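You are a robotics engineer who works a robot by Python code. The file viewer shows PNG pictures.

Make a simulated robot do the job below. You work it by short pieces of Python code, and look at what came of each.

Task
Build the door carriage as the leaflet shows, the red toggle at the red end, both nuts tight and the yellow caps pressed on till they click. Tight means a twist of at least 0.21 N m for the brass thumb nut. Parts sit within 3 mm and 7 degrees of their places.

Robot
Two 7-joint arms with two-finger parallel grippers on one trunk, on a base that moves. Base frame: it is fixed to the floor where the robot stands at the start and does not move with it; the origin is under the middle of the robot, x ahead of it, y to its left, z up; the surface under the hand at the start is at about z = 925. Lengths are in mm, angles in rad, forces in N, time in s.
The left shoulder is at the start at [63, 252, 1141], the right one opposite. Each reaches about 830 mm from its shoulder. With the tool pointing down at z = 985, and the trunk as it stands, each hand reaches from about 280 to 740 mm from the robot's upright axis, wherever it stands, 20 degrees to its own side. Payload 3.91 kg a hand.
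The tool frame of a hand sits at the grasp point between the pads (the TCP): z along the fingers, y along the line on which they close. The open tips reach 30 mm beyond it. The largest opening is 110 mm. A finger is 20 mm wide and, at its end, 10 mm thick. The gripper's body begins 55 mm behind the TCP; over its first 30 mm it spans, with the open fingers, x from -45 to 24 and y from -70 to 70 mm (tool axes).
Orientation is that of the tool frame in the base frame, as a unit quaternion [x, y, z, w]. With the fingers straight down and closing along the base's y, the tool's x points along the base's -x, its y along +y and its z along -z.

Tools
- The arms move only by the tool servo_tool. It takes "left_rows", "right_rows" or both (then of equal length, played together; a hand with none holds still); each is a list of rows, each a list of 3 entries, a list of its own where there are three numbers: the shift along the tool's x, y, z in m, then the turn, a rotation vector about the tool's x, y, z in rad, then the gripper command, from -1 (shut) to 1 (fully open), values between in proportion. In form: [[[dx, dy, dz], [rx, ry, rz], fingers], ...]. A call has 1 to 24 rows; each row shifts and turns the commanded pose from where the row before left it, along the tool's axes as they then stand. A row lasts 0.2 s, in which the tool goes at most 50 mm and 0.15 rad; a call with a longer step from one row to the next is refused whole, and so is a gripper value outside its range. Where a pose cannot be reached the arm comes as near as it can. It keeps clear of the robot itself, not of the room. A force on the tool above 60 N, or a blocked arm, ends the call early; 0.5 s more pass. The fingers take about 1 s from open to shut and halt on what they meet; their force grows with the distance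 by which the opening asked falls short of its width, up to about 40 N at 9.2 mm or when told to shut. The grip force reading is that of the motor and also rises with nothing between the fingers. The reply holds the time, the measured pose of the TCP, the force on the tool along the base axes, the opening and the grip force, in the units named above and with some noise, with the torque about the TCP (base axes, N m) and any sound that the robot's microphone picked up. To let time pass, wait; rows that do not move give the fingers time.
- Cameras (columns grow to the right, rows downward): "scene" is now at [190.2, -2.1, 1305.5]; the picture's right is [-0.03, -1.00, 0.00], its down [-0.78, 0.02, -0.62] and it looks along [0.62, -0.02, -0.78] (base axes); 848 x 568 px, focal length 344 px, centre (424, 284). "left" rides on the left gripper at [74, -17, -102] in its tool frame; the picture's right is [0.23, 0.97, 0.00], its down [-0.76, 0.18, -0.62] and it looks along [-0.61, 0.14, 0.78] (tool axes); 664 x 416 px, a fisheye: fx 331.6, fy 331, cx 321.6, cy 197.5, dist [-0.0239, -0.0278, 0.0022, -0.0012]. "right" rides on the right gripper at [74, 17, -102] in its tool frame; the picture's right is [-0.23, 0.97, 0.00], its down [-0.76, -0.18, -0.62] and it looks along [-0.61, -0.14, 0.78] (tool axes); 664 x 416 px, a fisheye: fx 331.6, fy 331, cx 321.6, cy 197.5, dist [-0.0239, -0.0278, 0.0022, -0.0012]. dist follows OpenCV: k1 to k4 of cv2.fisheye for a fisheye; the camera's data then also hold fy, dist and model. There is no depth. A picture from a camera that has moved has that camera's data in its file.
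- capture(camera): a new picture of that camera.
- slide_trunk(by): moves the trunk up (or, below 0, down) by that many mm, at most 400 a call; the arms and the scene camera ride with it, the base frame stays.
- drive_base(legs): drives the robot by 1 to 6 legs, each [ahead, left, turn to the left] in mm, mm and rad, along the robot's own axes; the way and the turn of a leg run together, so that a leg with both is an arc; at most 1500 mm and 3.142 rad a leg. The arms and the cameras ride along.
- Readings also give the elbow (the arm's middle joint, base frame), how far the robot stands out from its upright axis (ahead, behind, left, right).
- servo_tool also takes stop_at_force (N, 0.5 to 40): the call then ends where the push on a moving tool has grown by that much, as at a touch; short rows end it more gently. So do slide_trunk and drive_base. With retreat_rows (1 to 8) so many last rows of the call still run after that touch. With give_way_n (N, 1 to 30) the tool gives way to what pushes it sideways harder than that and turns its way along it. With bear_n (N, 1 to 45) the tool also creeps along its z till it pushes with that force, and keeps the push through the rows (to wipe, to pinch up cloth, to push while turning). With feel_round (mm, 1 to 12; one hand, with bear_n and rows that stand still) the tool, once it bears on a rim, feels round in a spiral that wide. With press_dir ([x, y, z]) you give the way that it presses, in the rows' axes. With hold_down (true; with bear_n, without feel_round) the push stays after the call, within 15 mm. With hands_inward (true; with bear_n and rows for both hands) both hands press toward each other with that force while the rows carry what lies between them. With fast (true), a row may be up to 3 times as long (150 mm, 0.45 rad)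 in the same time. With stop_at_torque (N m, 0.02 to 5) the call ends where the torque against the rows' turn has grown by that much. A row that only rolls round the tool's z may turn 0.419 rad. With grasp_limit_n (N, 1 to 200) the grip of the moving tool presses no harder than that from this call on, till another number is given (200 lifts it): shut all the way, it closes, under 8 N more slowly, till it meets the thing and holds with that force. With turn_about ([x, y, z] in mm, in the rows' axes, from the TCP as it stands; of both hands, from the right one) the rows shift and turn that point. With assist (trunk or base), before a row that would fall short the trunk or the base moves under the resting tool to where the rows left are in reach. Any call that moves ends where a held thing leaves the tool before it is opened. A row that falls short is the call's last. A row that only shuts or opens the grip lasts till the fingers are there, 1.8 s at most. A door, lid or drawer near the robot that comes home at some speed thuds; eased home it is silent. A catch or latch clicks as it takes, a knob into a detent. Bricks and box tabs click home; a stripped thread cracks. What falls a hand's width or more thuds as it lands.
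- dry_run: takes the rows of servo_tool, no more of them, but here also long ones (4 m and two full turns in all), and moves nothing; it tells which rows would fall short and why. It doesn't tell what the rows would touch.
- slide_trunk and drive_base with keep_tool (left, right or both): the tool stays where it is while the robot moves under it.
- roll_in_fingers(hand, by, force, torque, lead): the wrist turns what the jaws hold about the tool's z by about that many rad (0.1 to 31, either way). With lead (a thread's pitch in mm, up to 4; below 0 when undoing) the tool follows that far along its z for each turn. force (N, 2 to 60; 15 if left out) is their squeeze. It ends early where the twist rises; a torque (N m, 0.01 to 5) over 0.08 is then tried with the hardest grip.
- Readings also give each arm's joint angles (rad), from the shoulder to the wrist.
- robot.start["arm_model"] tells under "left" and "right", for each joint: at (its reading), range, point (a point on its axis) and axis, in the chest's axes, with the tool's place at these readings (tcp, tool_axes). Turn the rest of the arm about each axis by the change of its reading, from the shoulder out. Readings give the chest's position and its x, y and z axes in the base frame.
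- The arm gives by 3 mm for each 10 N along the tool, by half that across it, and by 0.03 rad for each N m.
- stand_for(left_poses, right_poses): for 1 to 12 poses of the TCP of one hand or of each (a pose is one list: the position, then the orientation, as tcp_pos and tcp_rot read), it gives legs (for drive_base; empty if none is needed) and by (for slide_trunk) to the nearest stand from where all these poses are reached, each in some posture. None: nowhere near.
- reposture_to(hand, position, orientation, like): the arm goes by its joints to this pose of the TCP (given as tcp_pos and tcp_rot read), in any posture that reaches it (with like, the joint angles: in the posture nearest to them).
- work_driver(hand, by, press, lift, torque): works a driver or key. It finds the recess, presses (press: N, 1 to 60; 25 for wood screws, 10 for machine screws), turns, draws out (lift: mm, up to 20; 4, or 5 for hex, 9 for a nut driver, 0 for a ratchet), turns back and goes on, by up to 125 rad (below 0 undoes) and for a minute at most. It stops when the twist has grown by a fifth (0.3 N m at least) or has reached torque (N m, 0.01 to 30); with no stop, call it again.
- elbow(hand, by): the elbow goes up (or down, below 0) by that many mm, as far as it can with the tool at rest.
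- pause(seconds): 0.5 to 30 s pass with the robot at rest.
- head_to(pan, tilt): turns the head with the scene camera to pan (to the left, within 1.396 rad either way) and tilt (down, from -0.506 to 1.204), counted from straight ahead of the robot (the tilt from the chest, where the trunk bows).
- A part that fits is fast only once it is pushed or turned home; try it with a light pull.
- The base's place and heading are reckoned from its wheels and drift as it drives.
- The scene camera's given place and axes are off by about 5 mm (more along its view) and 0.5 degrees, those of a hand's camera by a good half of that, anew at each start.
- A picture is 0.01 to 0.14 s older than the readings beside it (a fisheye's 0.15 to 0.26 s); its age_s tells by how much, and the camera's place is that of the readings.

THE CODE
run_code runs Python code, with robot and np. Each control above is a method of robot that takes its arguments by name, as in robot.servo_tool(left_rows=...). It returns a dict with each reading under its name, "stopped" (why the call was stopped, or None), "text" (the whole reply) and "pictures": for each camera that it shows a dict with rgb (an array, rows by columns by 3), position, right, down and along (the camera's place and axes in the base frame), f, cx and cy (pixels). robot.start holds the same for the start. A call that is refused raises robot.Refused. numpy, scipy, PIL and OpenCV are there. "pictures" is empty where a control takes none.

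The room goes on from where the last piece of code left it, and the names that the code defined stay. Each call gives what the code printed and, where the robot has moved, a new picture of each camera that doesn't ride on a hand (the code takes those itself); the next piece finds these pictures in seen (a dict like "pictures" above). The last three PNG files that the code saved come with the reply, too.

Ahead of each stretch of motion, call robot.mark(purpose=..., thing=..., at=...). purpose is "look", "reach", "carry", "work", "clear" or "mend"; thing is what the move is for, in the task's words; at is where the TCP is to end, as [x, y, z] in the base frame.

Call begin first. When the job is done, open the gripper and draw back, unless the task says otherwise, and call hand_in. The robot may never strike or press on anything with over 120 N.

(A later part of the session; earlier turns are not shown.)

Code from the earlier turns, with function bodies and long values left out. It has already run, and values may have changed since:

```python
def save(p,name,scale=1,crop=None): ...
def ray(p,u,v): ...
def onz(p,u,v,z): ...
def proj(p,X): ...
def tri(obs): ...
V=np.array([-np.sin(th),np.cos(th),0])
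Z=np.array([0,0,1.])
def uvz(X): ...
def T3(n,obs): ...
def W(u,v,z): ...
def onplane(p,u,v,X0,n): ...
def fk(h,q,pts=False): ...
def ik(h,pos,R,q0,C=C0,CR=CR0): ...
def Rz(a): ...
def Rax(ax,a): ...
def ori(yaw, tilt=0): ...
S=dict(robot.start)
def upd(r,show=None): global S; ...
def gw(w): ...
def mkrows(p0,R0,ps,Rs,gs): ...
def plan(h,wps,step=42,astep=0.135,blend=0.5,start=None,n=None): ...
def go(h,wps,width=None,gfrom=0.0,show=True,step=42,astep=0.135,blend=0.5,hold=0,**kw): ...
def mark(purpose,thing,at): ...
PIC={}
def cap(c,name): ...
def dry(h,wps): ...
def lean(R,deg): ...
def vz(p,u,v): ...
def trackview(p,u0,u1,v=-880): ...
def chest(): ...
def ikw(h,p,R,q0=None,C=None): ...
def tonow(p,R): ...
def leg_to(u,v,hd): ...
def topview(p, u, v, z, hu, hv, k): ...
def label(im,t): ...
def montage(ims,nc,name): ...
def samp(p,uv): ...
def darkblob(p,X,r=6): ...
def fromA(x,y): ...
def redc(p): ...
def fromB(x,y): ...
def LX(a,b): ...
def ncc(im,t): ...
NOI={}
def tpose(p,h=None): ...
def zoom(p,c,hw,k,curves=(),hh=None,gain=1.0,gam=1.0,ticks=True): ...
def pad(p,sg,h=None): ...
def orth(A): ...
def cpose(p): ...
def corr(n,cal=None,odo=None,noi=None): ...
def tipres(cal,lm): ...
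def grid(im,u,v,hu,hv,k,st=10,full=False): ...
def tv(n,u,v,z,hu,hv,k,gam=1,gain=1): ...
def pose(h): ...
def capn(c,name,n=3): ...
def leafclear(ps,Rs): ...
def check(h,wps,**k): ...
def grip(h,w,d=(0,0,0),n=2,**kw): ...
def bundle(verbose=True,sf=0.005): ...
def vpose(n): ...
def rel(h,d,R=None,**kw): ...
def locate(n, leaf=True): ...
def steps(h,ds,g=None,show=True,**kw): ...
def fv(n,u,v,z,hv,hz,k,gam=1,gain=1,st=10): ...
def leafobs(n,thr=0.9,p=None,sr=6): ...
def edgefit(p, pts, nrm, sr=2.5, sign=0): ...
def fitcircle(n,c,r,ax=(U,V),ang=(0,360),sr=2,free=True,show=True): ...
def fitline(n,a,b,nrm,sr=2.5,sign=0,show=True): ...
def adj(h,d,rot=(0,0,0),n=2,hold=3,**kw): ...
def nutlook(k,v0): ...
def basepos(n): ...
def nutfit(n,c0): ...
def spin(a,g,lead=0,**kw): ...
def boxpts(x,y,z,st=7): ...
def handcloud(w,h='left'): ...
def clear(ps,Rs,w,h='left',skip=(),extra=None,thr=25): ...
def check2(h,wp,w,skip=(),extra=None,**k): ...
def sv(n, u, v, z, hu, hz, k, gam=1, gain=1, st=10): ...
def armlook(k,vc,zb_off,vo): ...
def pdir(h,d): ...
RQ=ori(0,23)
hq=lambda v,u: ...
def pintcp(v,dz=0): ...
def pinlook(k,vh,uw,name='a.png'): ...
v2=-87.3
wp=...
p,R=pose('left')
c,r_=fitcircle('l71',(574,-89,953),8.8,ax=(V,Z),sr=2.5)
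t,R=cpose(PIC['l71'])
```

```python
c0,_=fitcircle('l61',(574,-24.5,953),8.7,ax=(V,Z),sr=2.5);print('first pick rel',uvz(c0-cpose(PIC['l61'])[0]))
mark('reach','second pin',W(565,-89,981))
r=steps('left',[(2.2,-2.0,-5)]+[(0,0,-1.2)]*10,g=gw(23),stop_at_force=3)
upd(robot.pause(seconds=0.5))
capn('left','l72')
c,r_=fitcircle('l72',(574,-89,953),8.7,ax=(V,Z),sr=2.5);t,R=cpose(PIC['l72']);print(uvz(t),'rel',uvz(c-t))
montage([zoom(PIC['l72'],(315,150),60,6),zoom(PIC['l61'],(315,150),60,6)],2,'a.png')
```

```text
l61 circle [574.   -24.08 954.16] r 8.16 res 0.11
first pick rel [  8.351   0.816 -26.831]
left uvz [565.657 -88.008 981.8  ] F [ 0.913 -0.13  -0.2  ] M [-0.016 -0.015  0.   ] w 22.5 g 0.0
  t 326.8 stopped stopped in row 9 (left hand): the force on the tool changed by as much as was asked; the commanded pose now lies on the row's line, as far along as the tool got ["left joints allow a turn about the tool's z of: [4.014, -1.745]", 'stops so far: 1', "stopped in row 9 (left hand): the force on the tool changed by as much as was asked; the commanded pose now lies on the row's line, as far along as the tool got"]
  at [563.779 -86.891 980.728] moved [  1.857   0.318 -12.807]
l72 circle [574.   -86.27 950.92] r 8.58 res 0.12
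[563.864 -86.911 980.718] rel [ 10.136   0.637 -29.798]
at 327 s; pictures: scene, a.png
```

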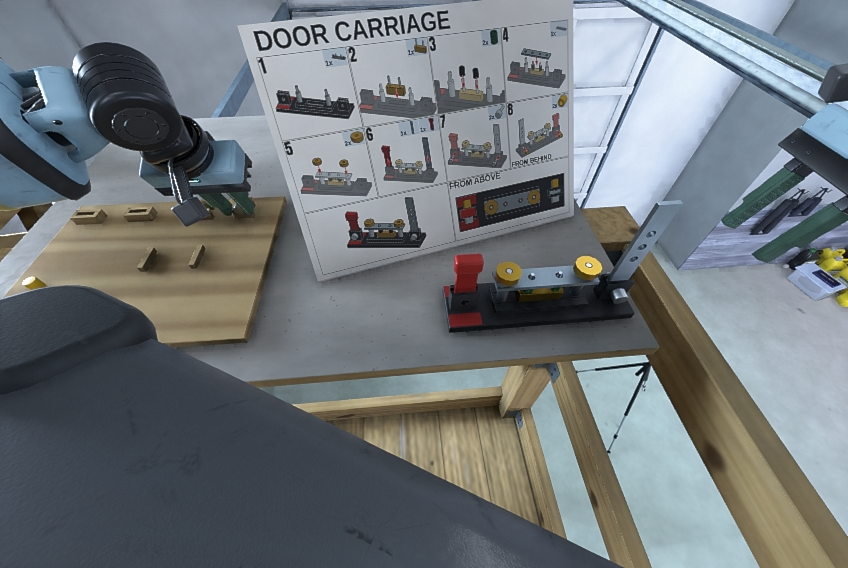

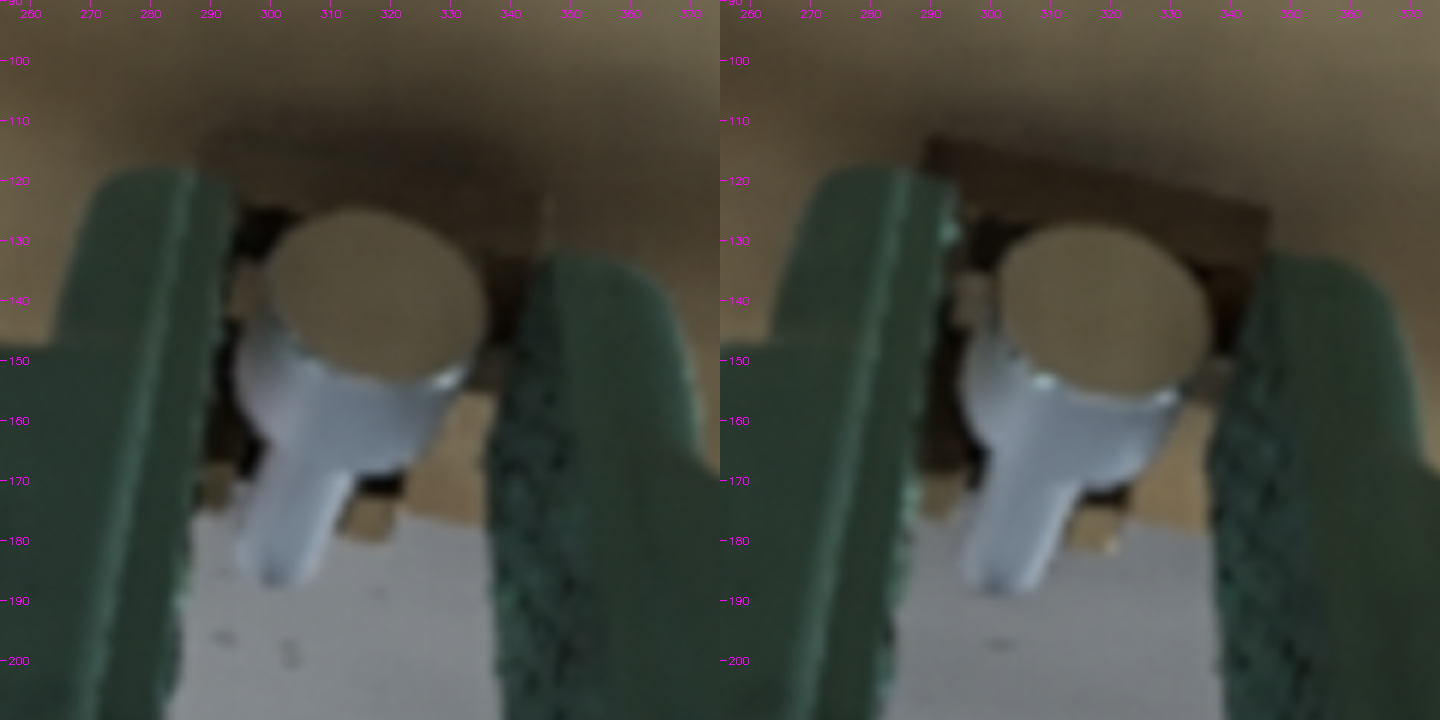

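```python
mark('work','second pin',W(557.5,-87.5,981))
grip('left',0,n=1,grasp_limit_n=9)
steps('left',[(-3.5,0,0),(-3.5,0,0)])
mark('reach','second pin',W(557.5,-87.5,977.4))
grip('left',21.5,n=1)
steps('left',[(0,0,-1.0)]*8,stop_at_force=3)
upd(robot.pause(seconds=0.5))
capn('left','l73')
montage([zoom(PIC['l73'],(315,150),60,6),zoom(PIC['l63'],(315,150),60,6)],2,'a.png')
```

```text
left uvz [565.716 -88.137 981.9  ] F [ 0.596 -0.972  0.1  ] M [-0.004 -0.009  0.   ] w 16.9 g 10.0
  t 328.1 stopped None ["left joints allow a turn about the tool's z of: [4.014, -1.745]", 'stops so far: 1']
left uvz [560.17  -86.691 982.4  ] F [ 0.328  0.304 -0.2  ] M [-0.005  0.044 -0.01 ] w 17.2 g 9.4
  t 328.9 stopped None ["left joints allow a turn about the tool's z of: [4.014, -1.745]", 'stops so far: 1']
  at [558.829 -87.505 981.099] moved [-5.016 -0.483  0.261]
left uvz [560.17  -86.691 982.4  ] F [ 0.552  1.181 -0.4  ] M [ 0.022  0.002 -0.01 ] w 21.1 g 0.2
  t 329.5 stopped None ["left joints allow a turn about the tool's z of: [4.014, -1.745]", 'stops so far: 1']
left uvz [558.272 -88.327 978.8  ] F [-0.807  0.411 -0.5  ] M [-0.006  0.013  0.01 ] w 21.1 g 0.1
  t 331.1 stopped stopped in row 5 (left hand): the force on the tool changed by as much as was asked; the commanded pose now lies on the row's line, as far along as the tool got ["left joints allow a turn about the tool's z of: [4.014, -1.745]", 'stops so far: 1', "stopped in row 5 (left hand): the force on the tool changed by as much as was asked; the commanded pose now lies on the row's line, as far along as the tool got"]
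  at [558.165 -88.219 977.363] moved [-0.656 -0.728 -3.727]
at 332 s; pictures: scene, a.png
```

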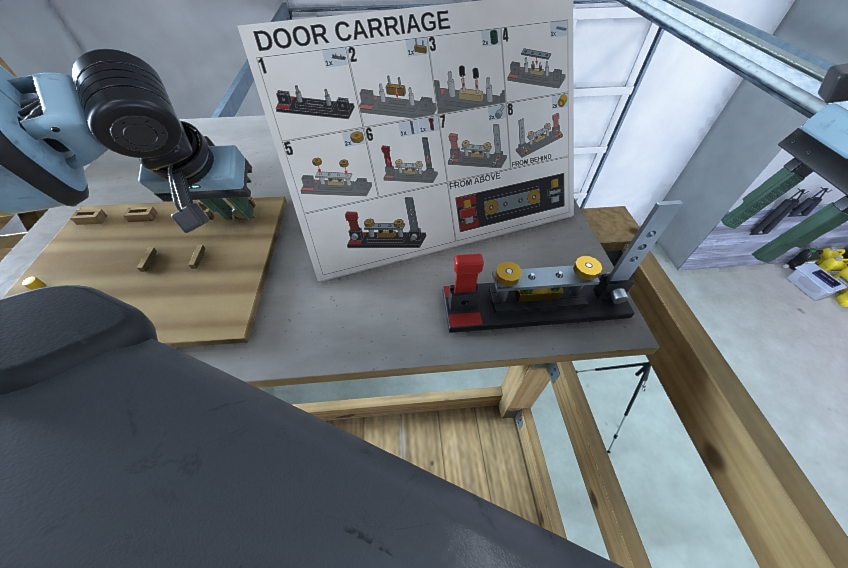

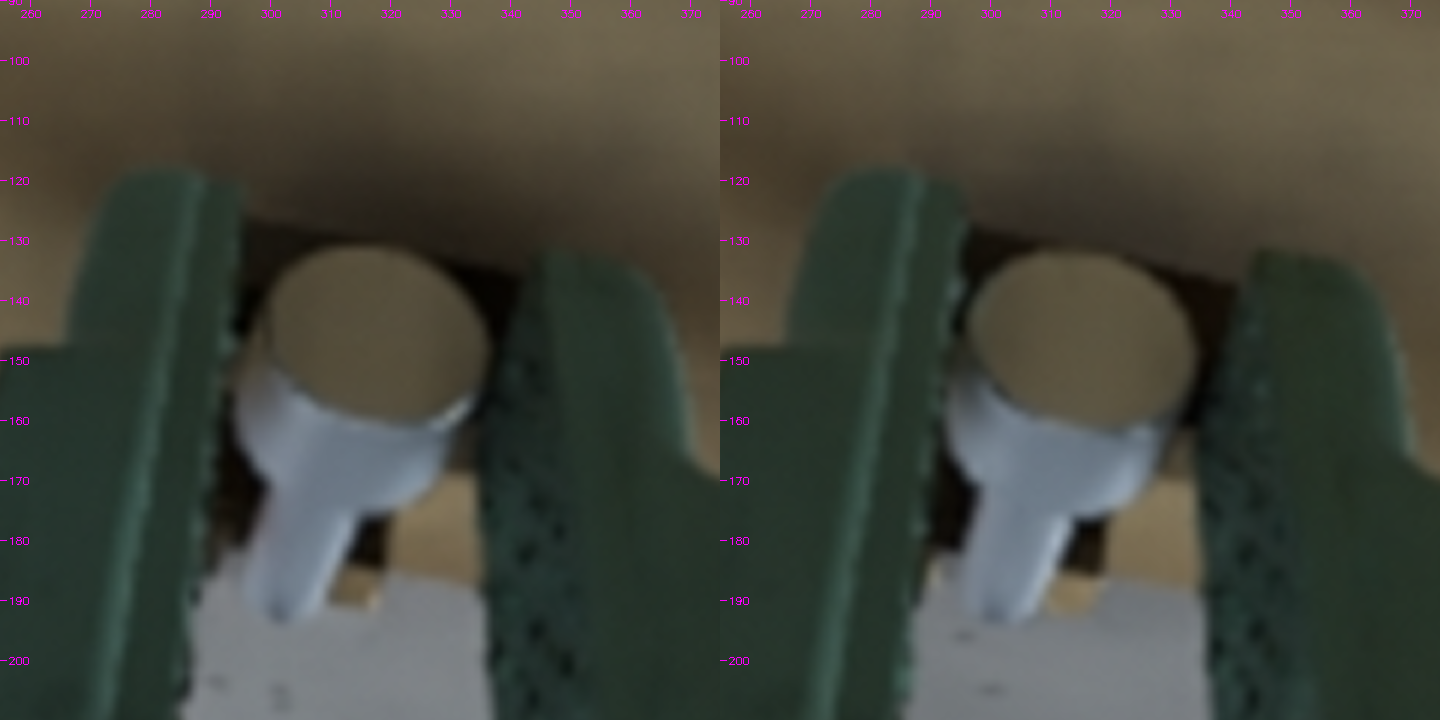

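```python
grip('left',0,n=1,grasp_limit_n=200)
capn('left','l74')
p,R=pose('left')
held=np.array([R.T@W(u_,0,-24.7) for u_ in np.arange(10,53,4)]+[R.T@W(u_,0,-33.5) for u_ in (10,22)]+[R.T@W(52,0,-29)])
vh=-412.3
wp=[(p+W(-3,0,32),None),(W(425,-120,1025),ori(-3,2)),(W(345,-275,1020),ori(-6,2)),(W(298,-385,1003),ori(-3,16)),(W(304,vh,978),RQ)]
check2('left',wp,17,extra=held,skip=('pins',))
print(dry('left',wp+[(W(345,vh,977.5),RQ)]))
montage([zoom(PIC['l74'],(315,150),60,6),zoom(PIC['l64'],(315,150),60,6)],2,'a.png')
```

```text
left uvz [558.424 -88.491 979.   ] F [ 0.586  0.421 -0.5  ] M [-0.026 -0.012 -0.01 ] w 16.5 g 39.9
  t 332.2 stopped None ["left joints allow a turn about the tool's z of: [4.014, -1.745]", 'stops so far: 1']
  clearances {'held-tray': (7.1, 0.0), 'finger-tray': (9.0, 0.0), 'held-clevL': (9.4, 14.0), 'held-toggle': (10.4, 14.0), 'held-base': (13.1, 14.0), 'held-table': (18.1, 0.0), 'body-leaflet': (19.1, 3.1), 'finger-table': (20.0, 0.0), 'finger-base': (24.4, 14.0)}
  14 rows every row is in reach
Traceback (most recent call last):
  File "code102", line 8, in <module>
    print(dry('left',wp+[(W(345,vh,977.5),RQ)]))
          ~~~^^^^^^^^^^^^^^^^^^^^^^^^^^^^^^^^^^
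  File "code6", line 63, in dry
    r=robot.dry_run(**{h+'_rows':mkrows(p0,R0,ps,Rs,[G[h]]*len(ps))});return r['text']
                                 ~~~~~~^^^^^^^^^^^^^^^^^^^^^^^^^^^^
  File "code6", line 20, in mkrows
    rows.append([[float(x) for x in R0.T@(p-p0)/1000],[float(x) for x in Rot.from_matrix(R0.T@R).as_rotvec()],float(g)]);p0,R0=p,R
                                                                                         ~~~~^~
ValueError: matmul: Input operand 1 does not have enough dimensions (has 0, gufunc core with signature (n?,k),(k,m?)->(n?,m?) requires 1)
at 332 s; pictures: scene
```

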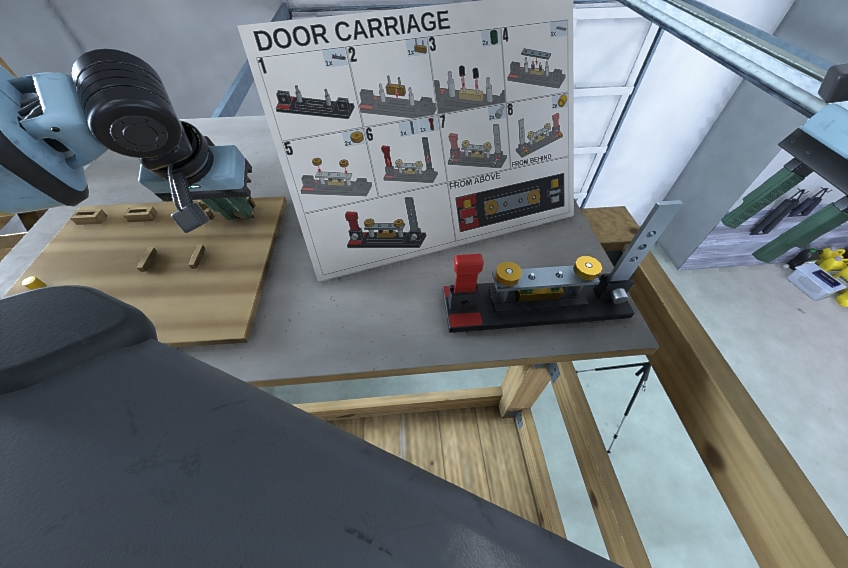

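```python
wp[0]=(wp[0][0],R);wp[-1]=(W(303,vh,978),RQ)
t=dry('left',wp+[(W(345,vh,977.5),RQ)]);print(t)
mark('carry','second pin',wp[-1][0])
go('left',wp,hold=3)
capn('left','l75');capn('scene','s75');locate('l75')
pinlook('75',vh,365.6)
montage([zoom(PIC['l75'],(315,150),60,6),zoom(PIC['l74'],(315,150),60,6)],2,'b.png')
print(S['left_joint angles'])
```

```text
every row is in reach
left uvz [ 303.321 -411.96   980.4  ] F [-0.643  0.563 -0.5  ] M [-0.008  0.035 -0.01 ] w 16.5 g 40.1
  t 335.7 stopped None ["left joints allow a turn about the tool's z of: [5.411, -0.524]", 'stops so far: 1']
  rows 17 err [0.15  0.968 2.291] [-0.053  0.179 -0.193]
l75 0 marks; tool [ 303.15  -411.332  980.291] given [ 303.15  -411.332  980.291]
l75 shaft v at z 952.4: -411.14 -410.70 width 8.54
s75 shaft v at z 952.4: -412.24 -413.30 width 5.28
[2.21, 0.276, -1.676, 2.218, 1.412, -1.724, 2.423]
at 336 s; pictures: scene, a.png, b.png
```

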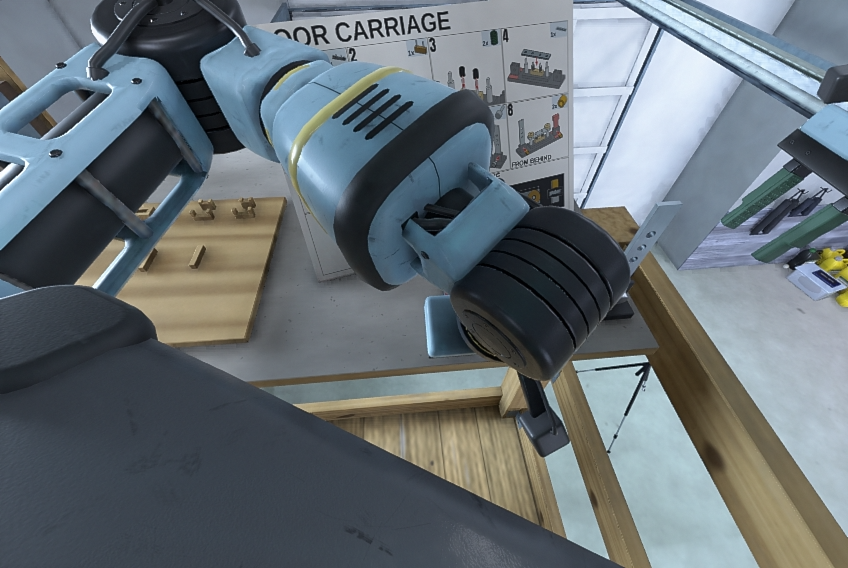

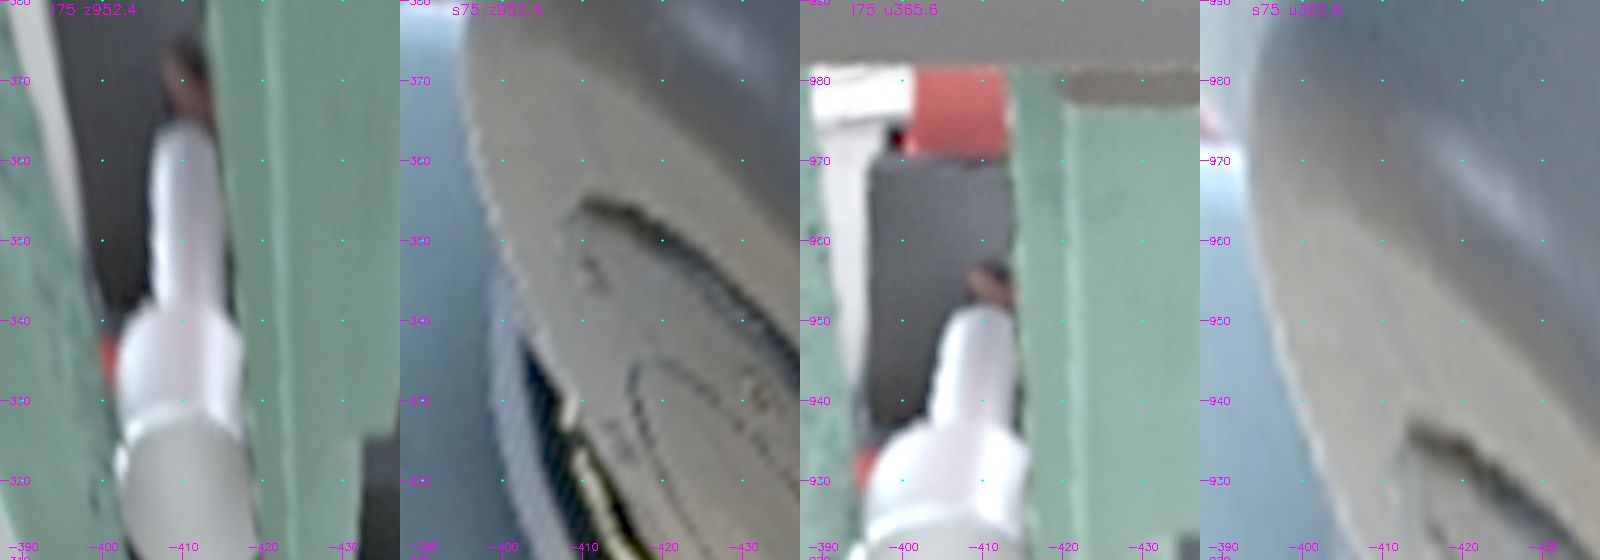

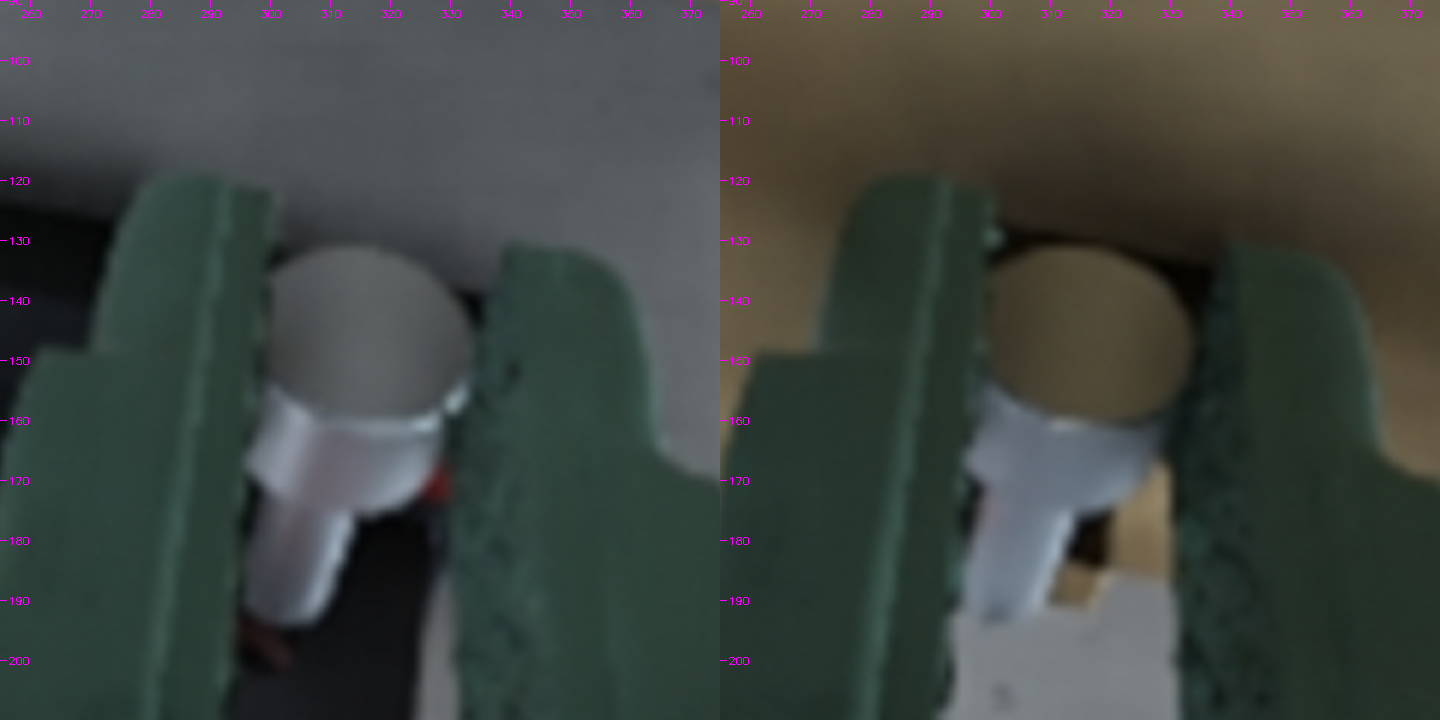

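```python
capn('right','r75')
t=uvz(cpose(PIC['l75'])[0])
def ov(n,u,v,z,k=14):
    im=fv(n,u,v,z,22,22,k,.45,1.5);return im
montage([ov('l75',365.6,vh,955),ov('l65',366.3,-608.3,955),ov('l66',366.3,-608.3,955),PIC['r75']['rgb']],3,'a.png')
for n in('l65','l66','l75'):
    t=uvz(cpose(PIC[n])[0]);z=t[2]-24.7;v0=t[1]
    A,B=fitline(n,(t[0]+36,v0+4.1,z),(t[0]+47,v0+4.1,z),(0,1,0),sr=2.5,sign=-1,show=False);C,D=fitline(n,(t[0]+36,v0-4.1,z),(t[0]+47,v0-4.1,z),(0,1,0),sr=2.5,sign=1,show=False)
    print(n,t,(A[1]+C[1])/2-v0,(B[1]+D[1])/2-v0,n in NOI)
```

```text
l65 [ 299.552 -606.808  975.239] -0.3886132100614077 -0.08356215561389035 False
l66 [ 314.34  -608.915  977.408] -0.3788724640721739 0.20768804376120897 False
l75 [ 303.15  -411.332  980.291] 0.0 0.0 False
at 336 s; pictures: a.png
```

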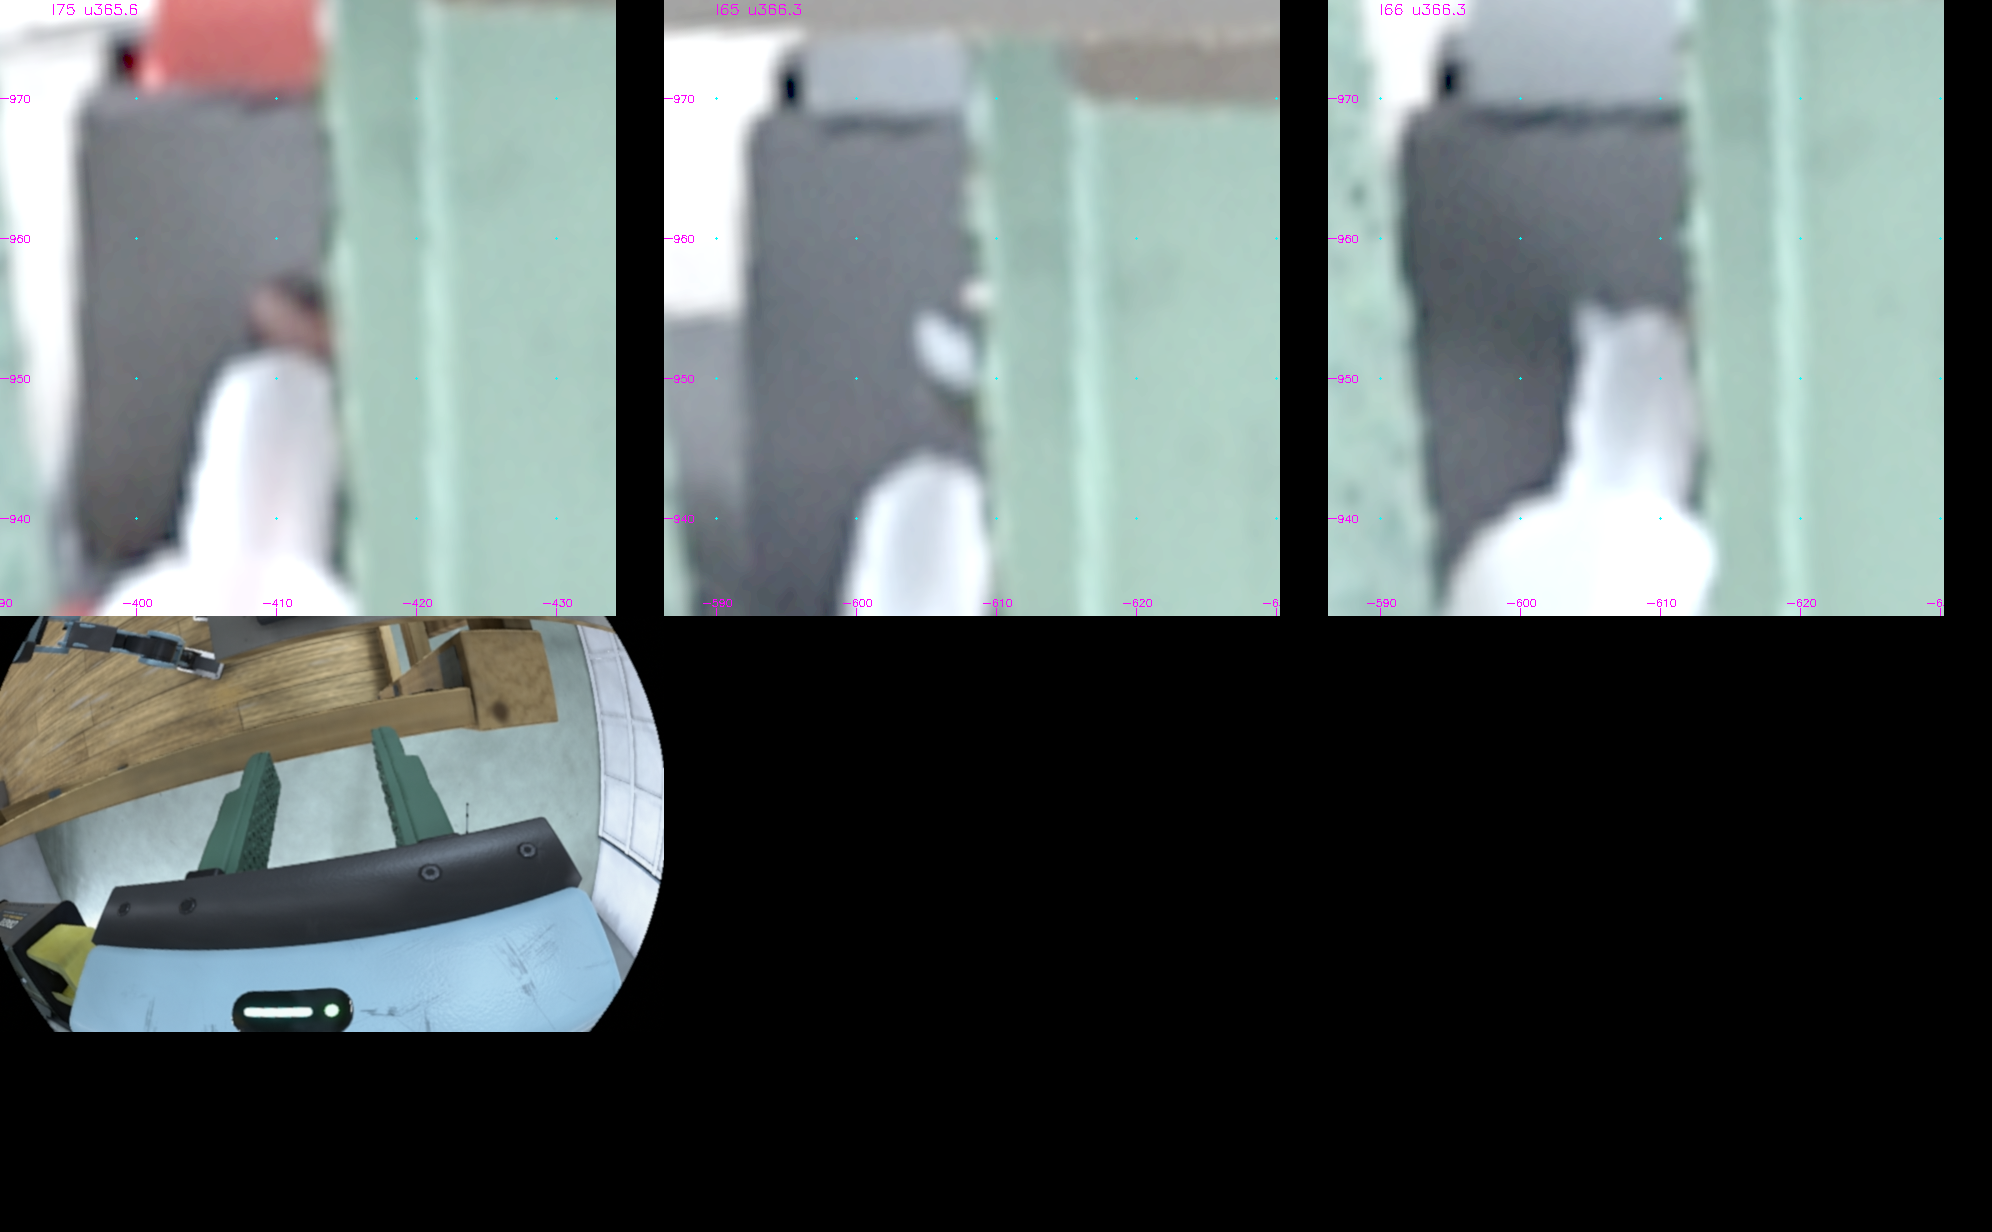

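```python
mark('carry','second pin',W(313,-413,979))
steps('left',[(4,-1.9,-1.4),(3,0,0),(2.5,0,0),(0,0,0),(0,0,0),(0,0,0)],stop_at_force=3)
capn('left','l76');print(uvz(cpose(PIC['l76'])[0]))
montage([ov('l76',365.6,vh,955),ov('l66',366.3,-608.3,955)],2,'a.png')
```

```text
left uvz [ 312.999 -412.932  978.   ] F [-0.795  0.727 -0.1  ] M [0.035 0.008 0.   ] w 16.5 g 40.4
  t 337.1 stopped None ["left joints allow a turn about the tool's z of: [5.411, -0.698]", 'stops so far: 1']
  at [ 311.233 -413.004  976.537] moved [ 8.083 -1.672 -3.754]
[ 311.233 -413.004  976.537]
at 337 s; pictures: scene, a.png
```

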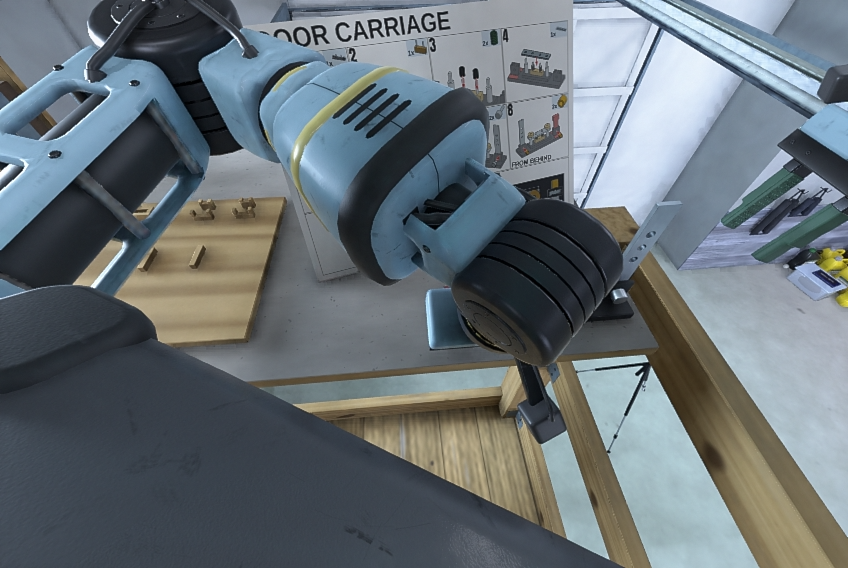

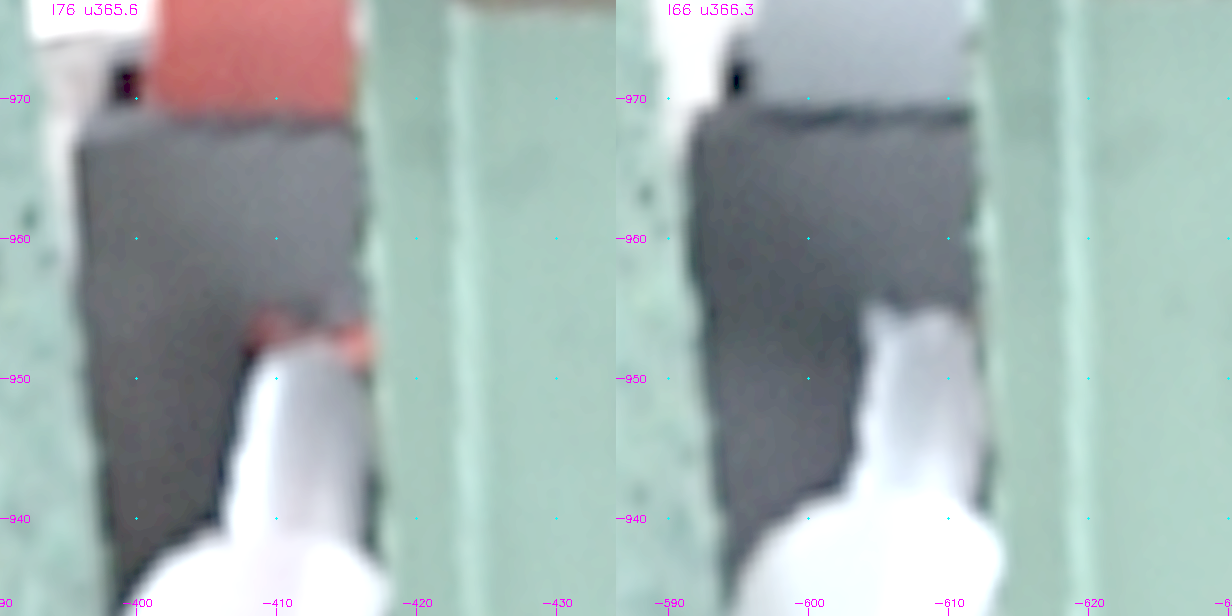

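```python
mark('work','second pin',W(344.5,-413,977.5))
r=steps('left',[(2,-0.2,0.4)]+[(2,0,0.02)]*19,stop_at_force=5)
upd(robot.pause(seconds=0.5),['left'])
capn('left','l77');print(uvz(cpose(PIC['l77'])[0]))
montage([zoom(PIC['l77'],(315,150),80,5,gam=.6),zoom(PIC['l70'],(315,150),80,5,gam=.6)],2,'a.png')
montage([tv('l77',355,vh,936,35,40,8,.6,1.3),tv('l70',355,-608,936,35,40,8,.6,1.3)],2,'b.png')
```

```text
left uvz [ 344.272 -413.59   977.4  ] F [0.365 2.106 0.2  ] M [ 0.095 -0.004  0.08 ] w 16.5 g 39.8
  t 341.3 stopped stopped in row 18 (left hand): the force on the tool changed by as much as was asked; the commanded pose now lies on the row's line, as far along as the tool got ["left joints allow a turn about the tool's z of: [5.236, -0.698]", 'stops so far: 1', "stopped in row 18 (left hand): the force on the tool changed by as much as was asked; the commanded pose now lies on the row's line, as far along as the tool got"]
  at [ 344.    -413.753  977.7  ] moved [32.767 -0.749  1.163]
left uvz [ 344.084 -413.52   977.3  ] F [-2.537  2.344  0.4  ] M [0.095 0.082 0.03 ] w 16.5 g 40.5
  t 341.8 stopped None ['stops so far: 1']
[ 343.43  -413.054  976.889]
at 342 s; pictures: scene, a.png, b.png
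```

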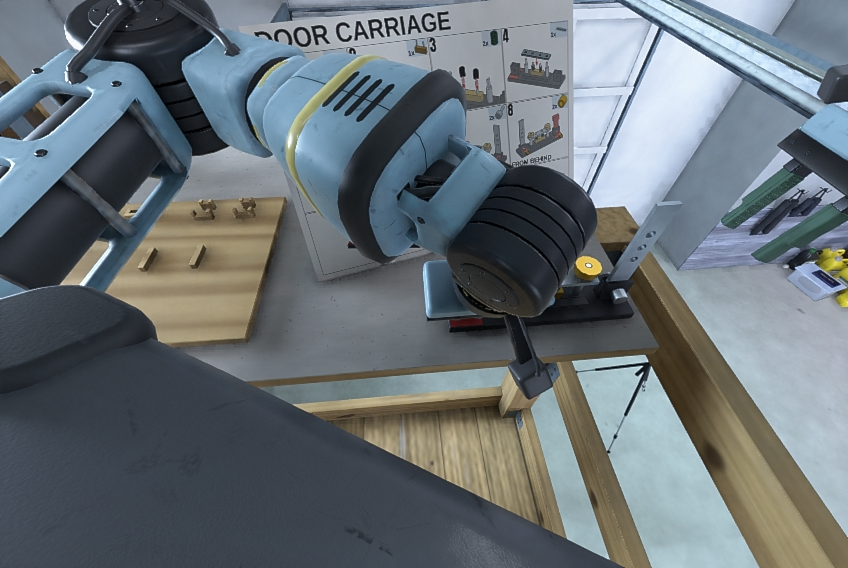

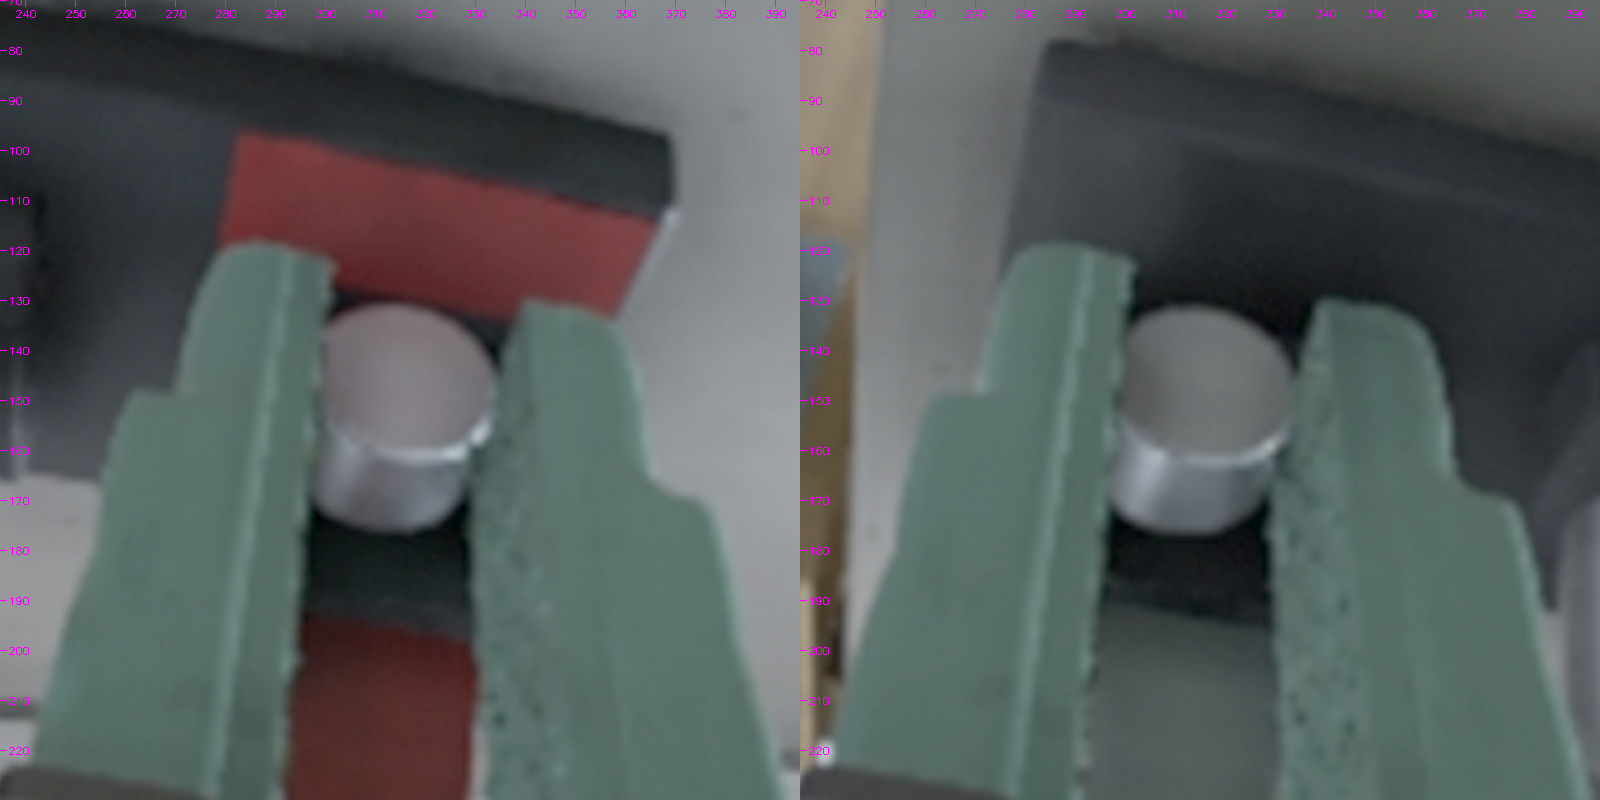

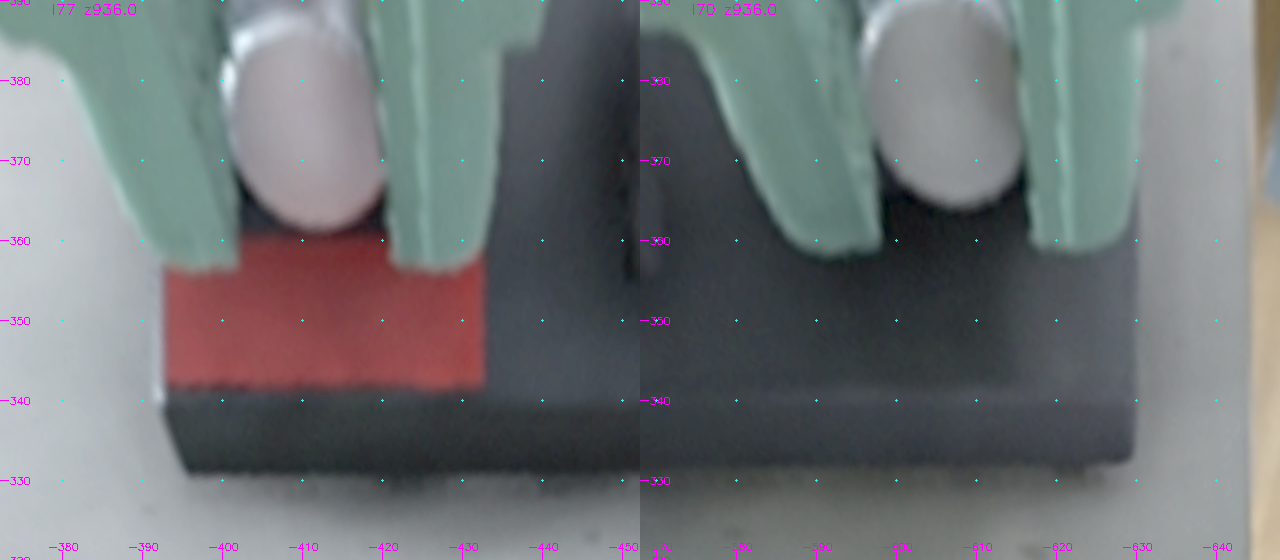

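```python
ims=[]
for cn,c in(('cap1',W(375,27,947)),('cap2',W(454,160,947))):
    L=[]
    for n,p in PIC.items():
        if n.startswith('_'): continue
        try: pc=corr(n)
        except Exception as e: continue
        d=c-pc['position']
        if d@pc['along']<0.3*np.linalg.norm(d): continue
        q=proj(pc,[c])[0];H,Wd=p['rgb'].shape[:2]
        if not(10<q[0]<Wd-10 and 10<q[1]<H-10): continue
        x,y=int(q[0]),int(q[1]);pt=p['rgb'][y-8:y+9,x-8:x+9].astype(float)
        yel=((pt[...,0]>1.9*pt[...,2])&(pt[...,1]>1.7*pt[...,2])&(pt[...,0]>70)).mean()
        if yel>0.15: L.append((np.linalg.norm(d),n,q))
    L.sort(key=lambda a:a[0]);print(cn,[(n,int(d)) for d,n,q in L])
    ims=[label(zoom(PIC[n],q,25,8),'   '+n) for d,n,q in L[:10]]
    montage(ims,5,cn+'.png')
```

```text
cap1 [('l14', 133), ('l15', 136), ('l30', 155), ('l29', 157), ('l23', 177), ('l24', 177), ('l22', 186), ('l8', 202), ('l7', 204), ('l6', 204), ('l6old', 204), ('l48', 308), ('l49', 310), ('l53', 348), ('l54', 350), ('s0', 420), ('s1', 420), ('s2', 460), ('l77', 486), ('l76', 496), ('l75', 498), ('s3', 509), ('l46', 558)]
cap2 [('l8', 141), ('l6', 143), ('l6old', 143), ('l7', 143), ('l40', 158), ('l39', 161), ('l53', 227), ('l54', 229), ('l24', 303), ('l23', 303), ('l22', 309), ('l2', 389), ('l1', 390), ('l0', 390), ('s0', 509), ('s1', 509), ('s2', 566), ('s3', 627), ('s60', 698), ('s7', 698), ('s56', 698), ('s57', 698), ('s55', 698), ('s71', 699), ('s53', 699), ('s18', 700), ('s39', 700), ('s48', 700), ('s49', 700), ('s22', 700), ('s36', 700)]
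at 342 s; pictures: cap1.png, cap2.png
```

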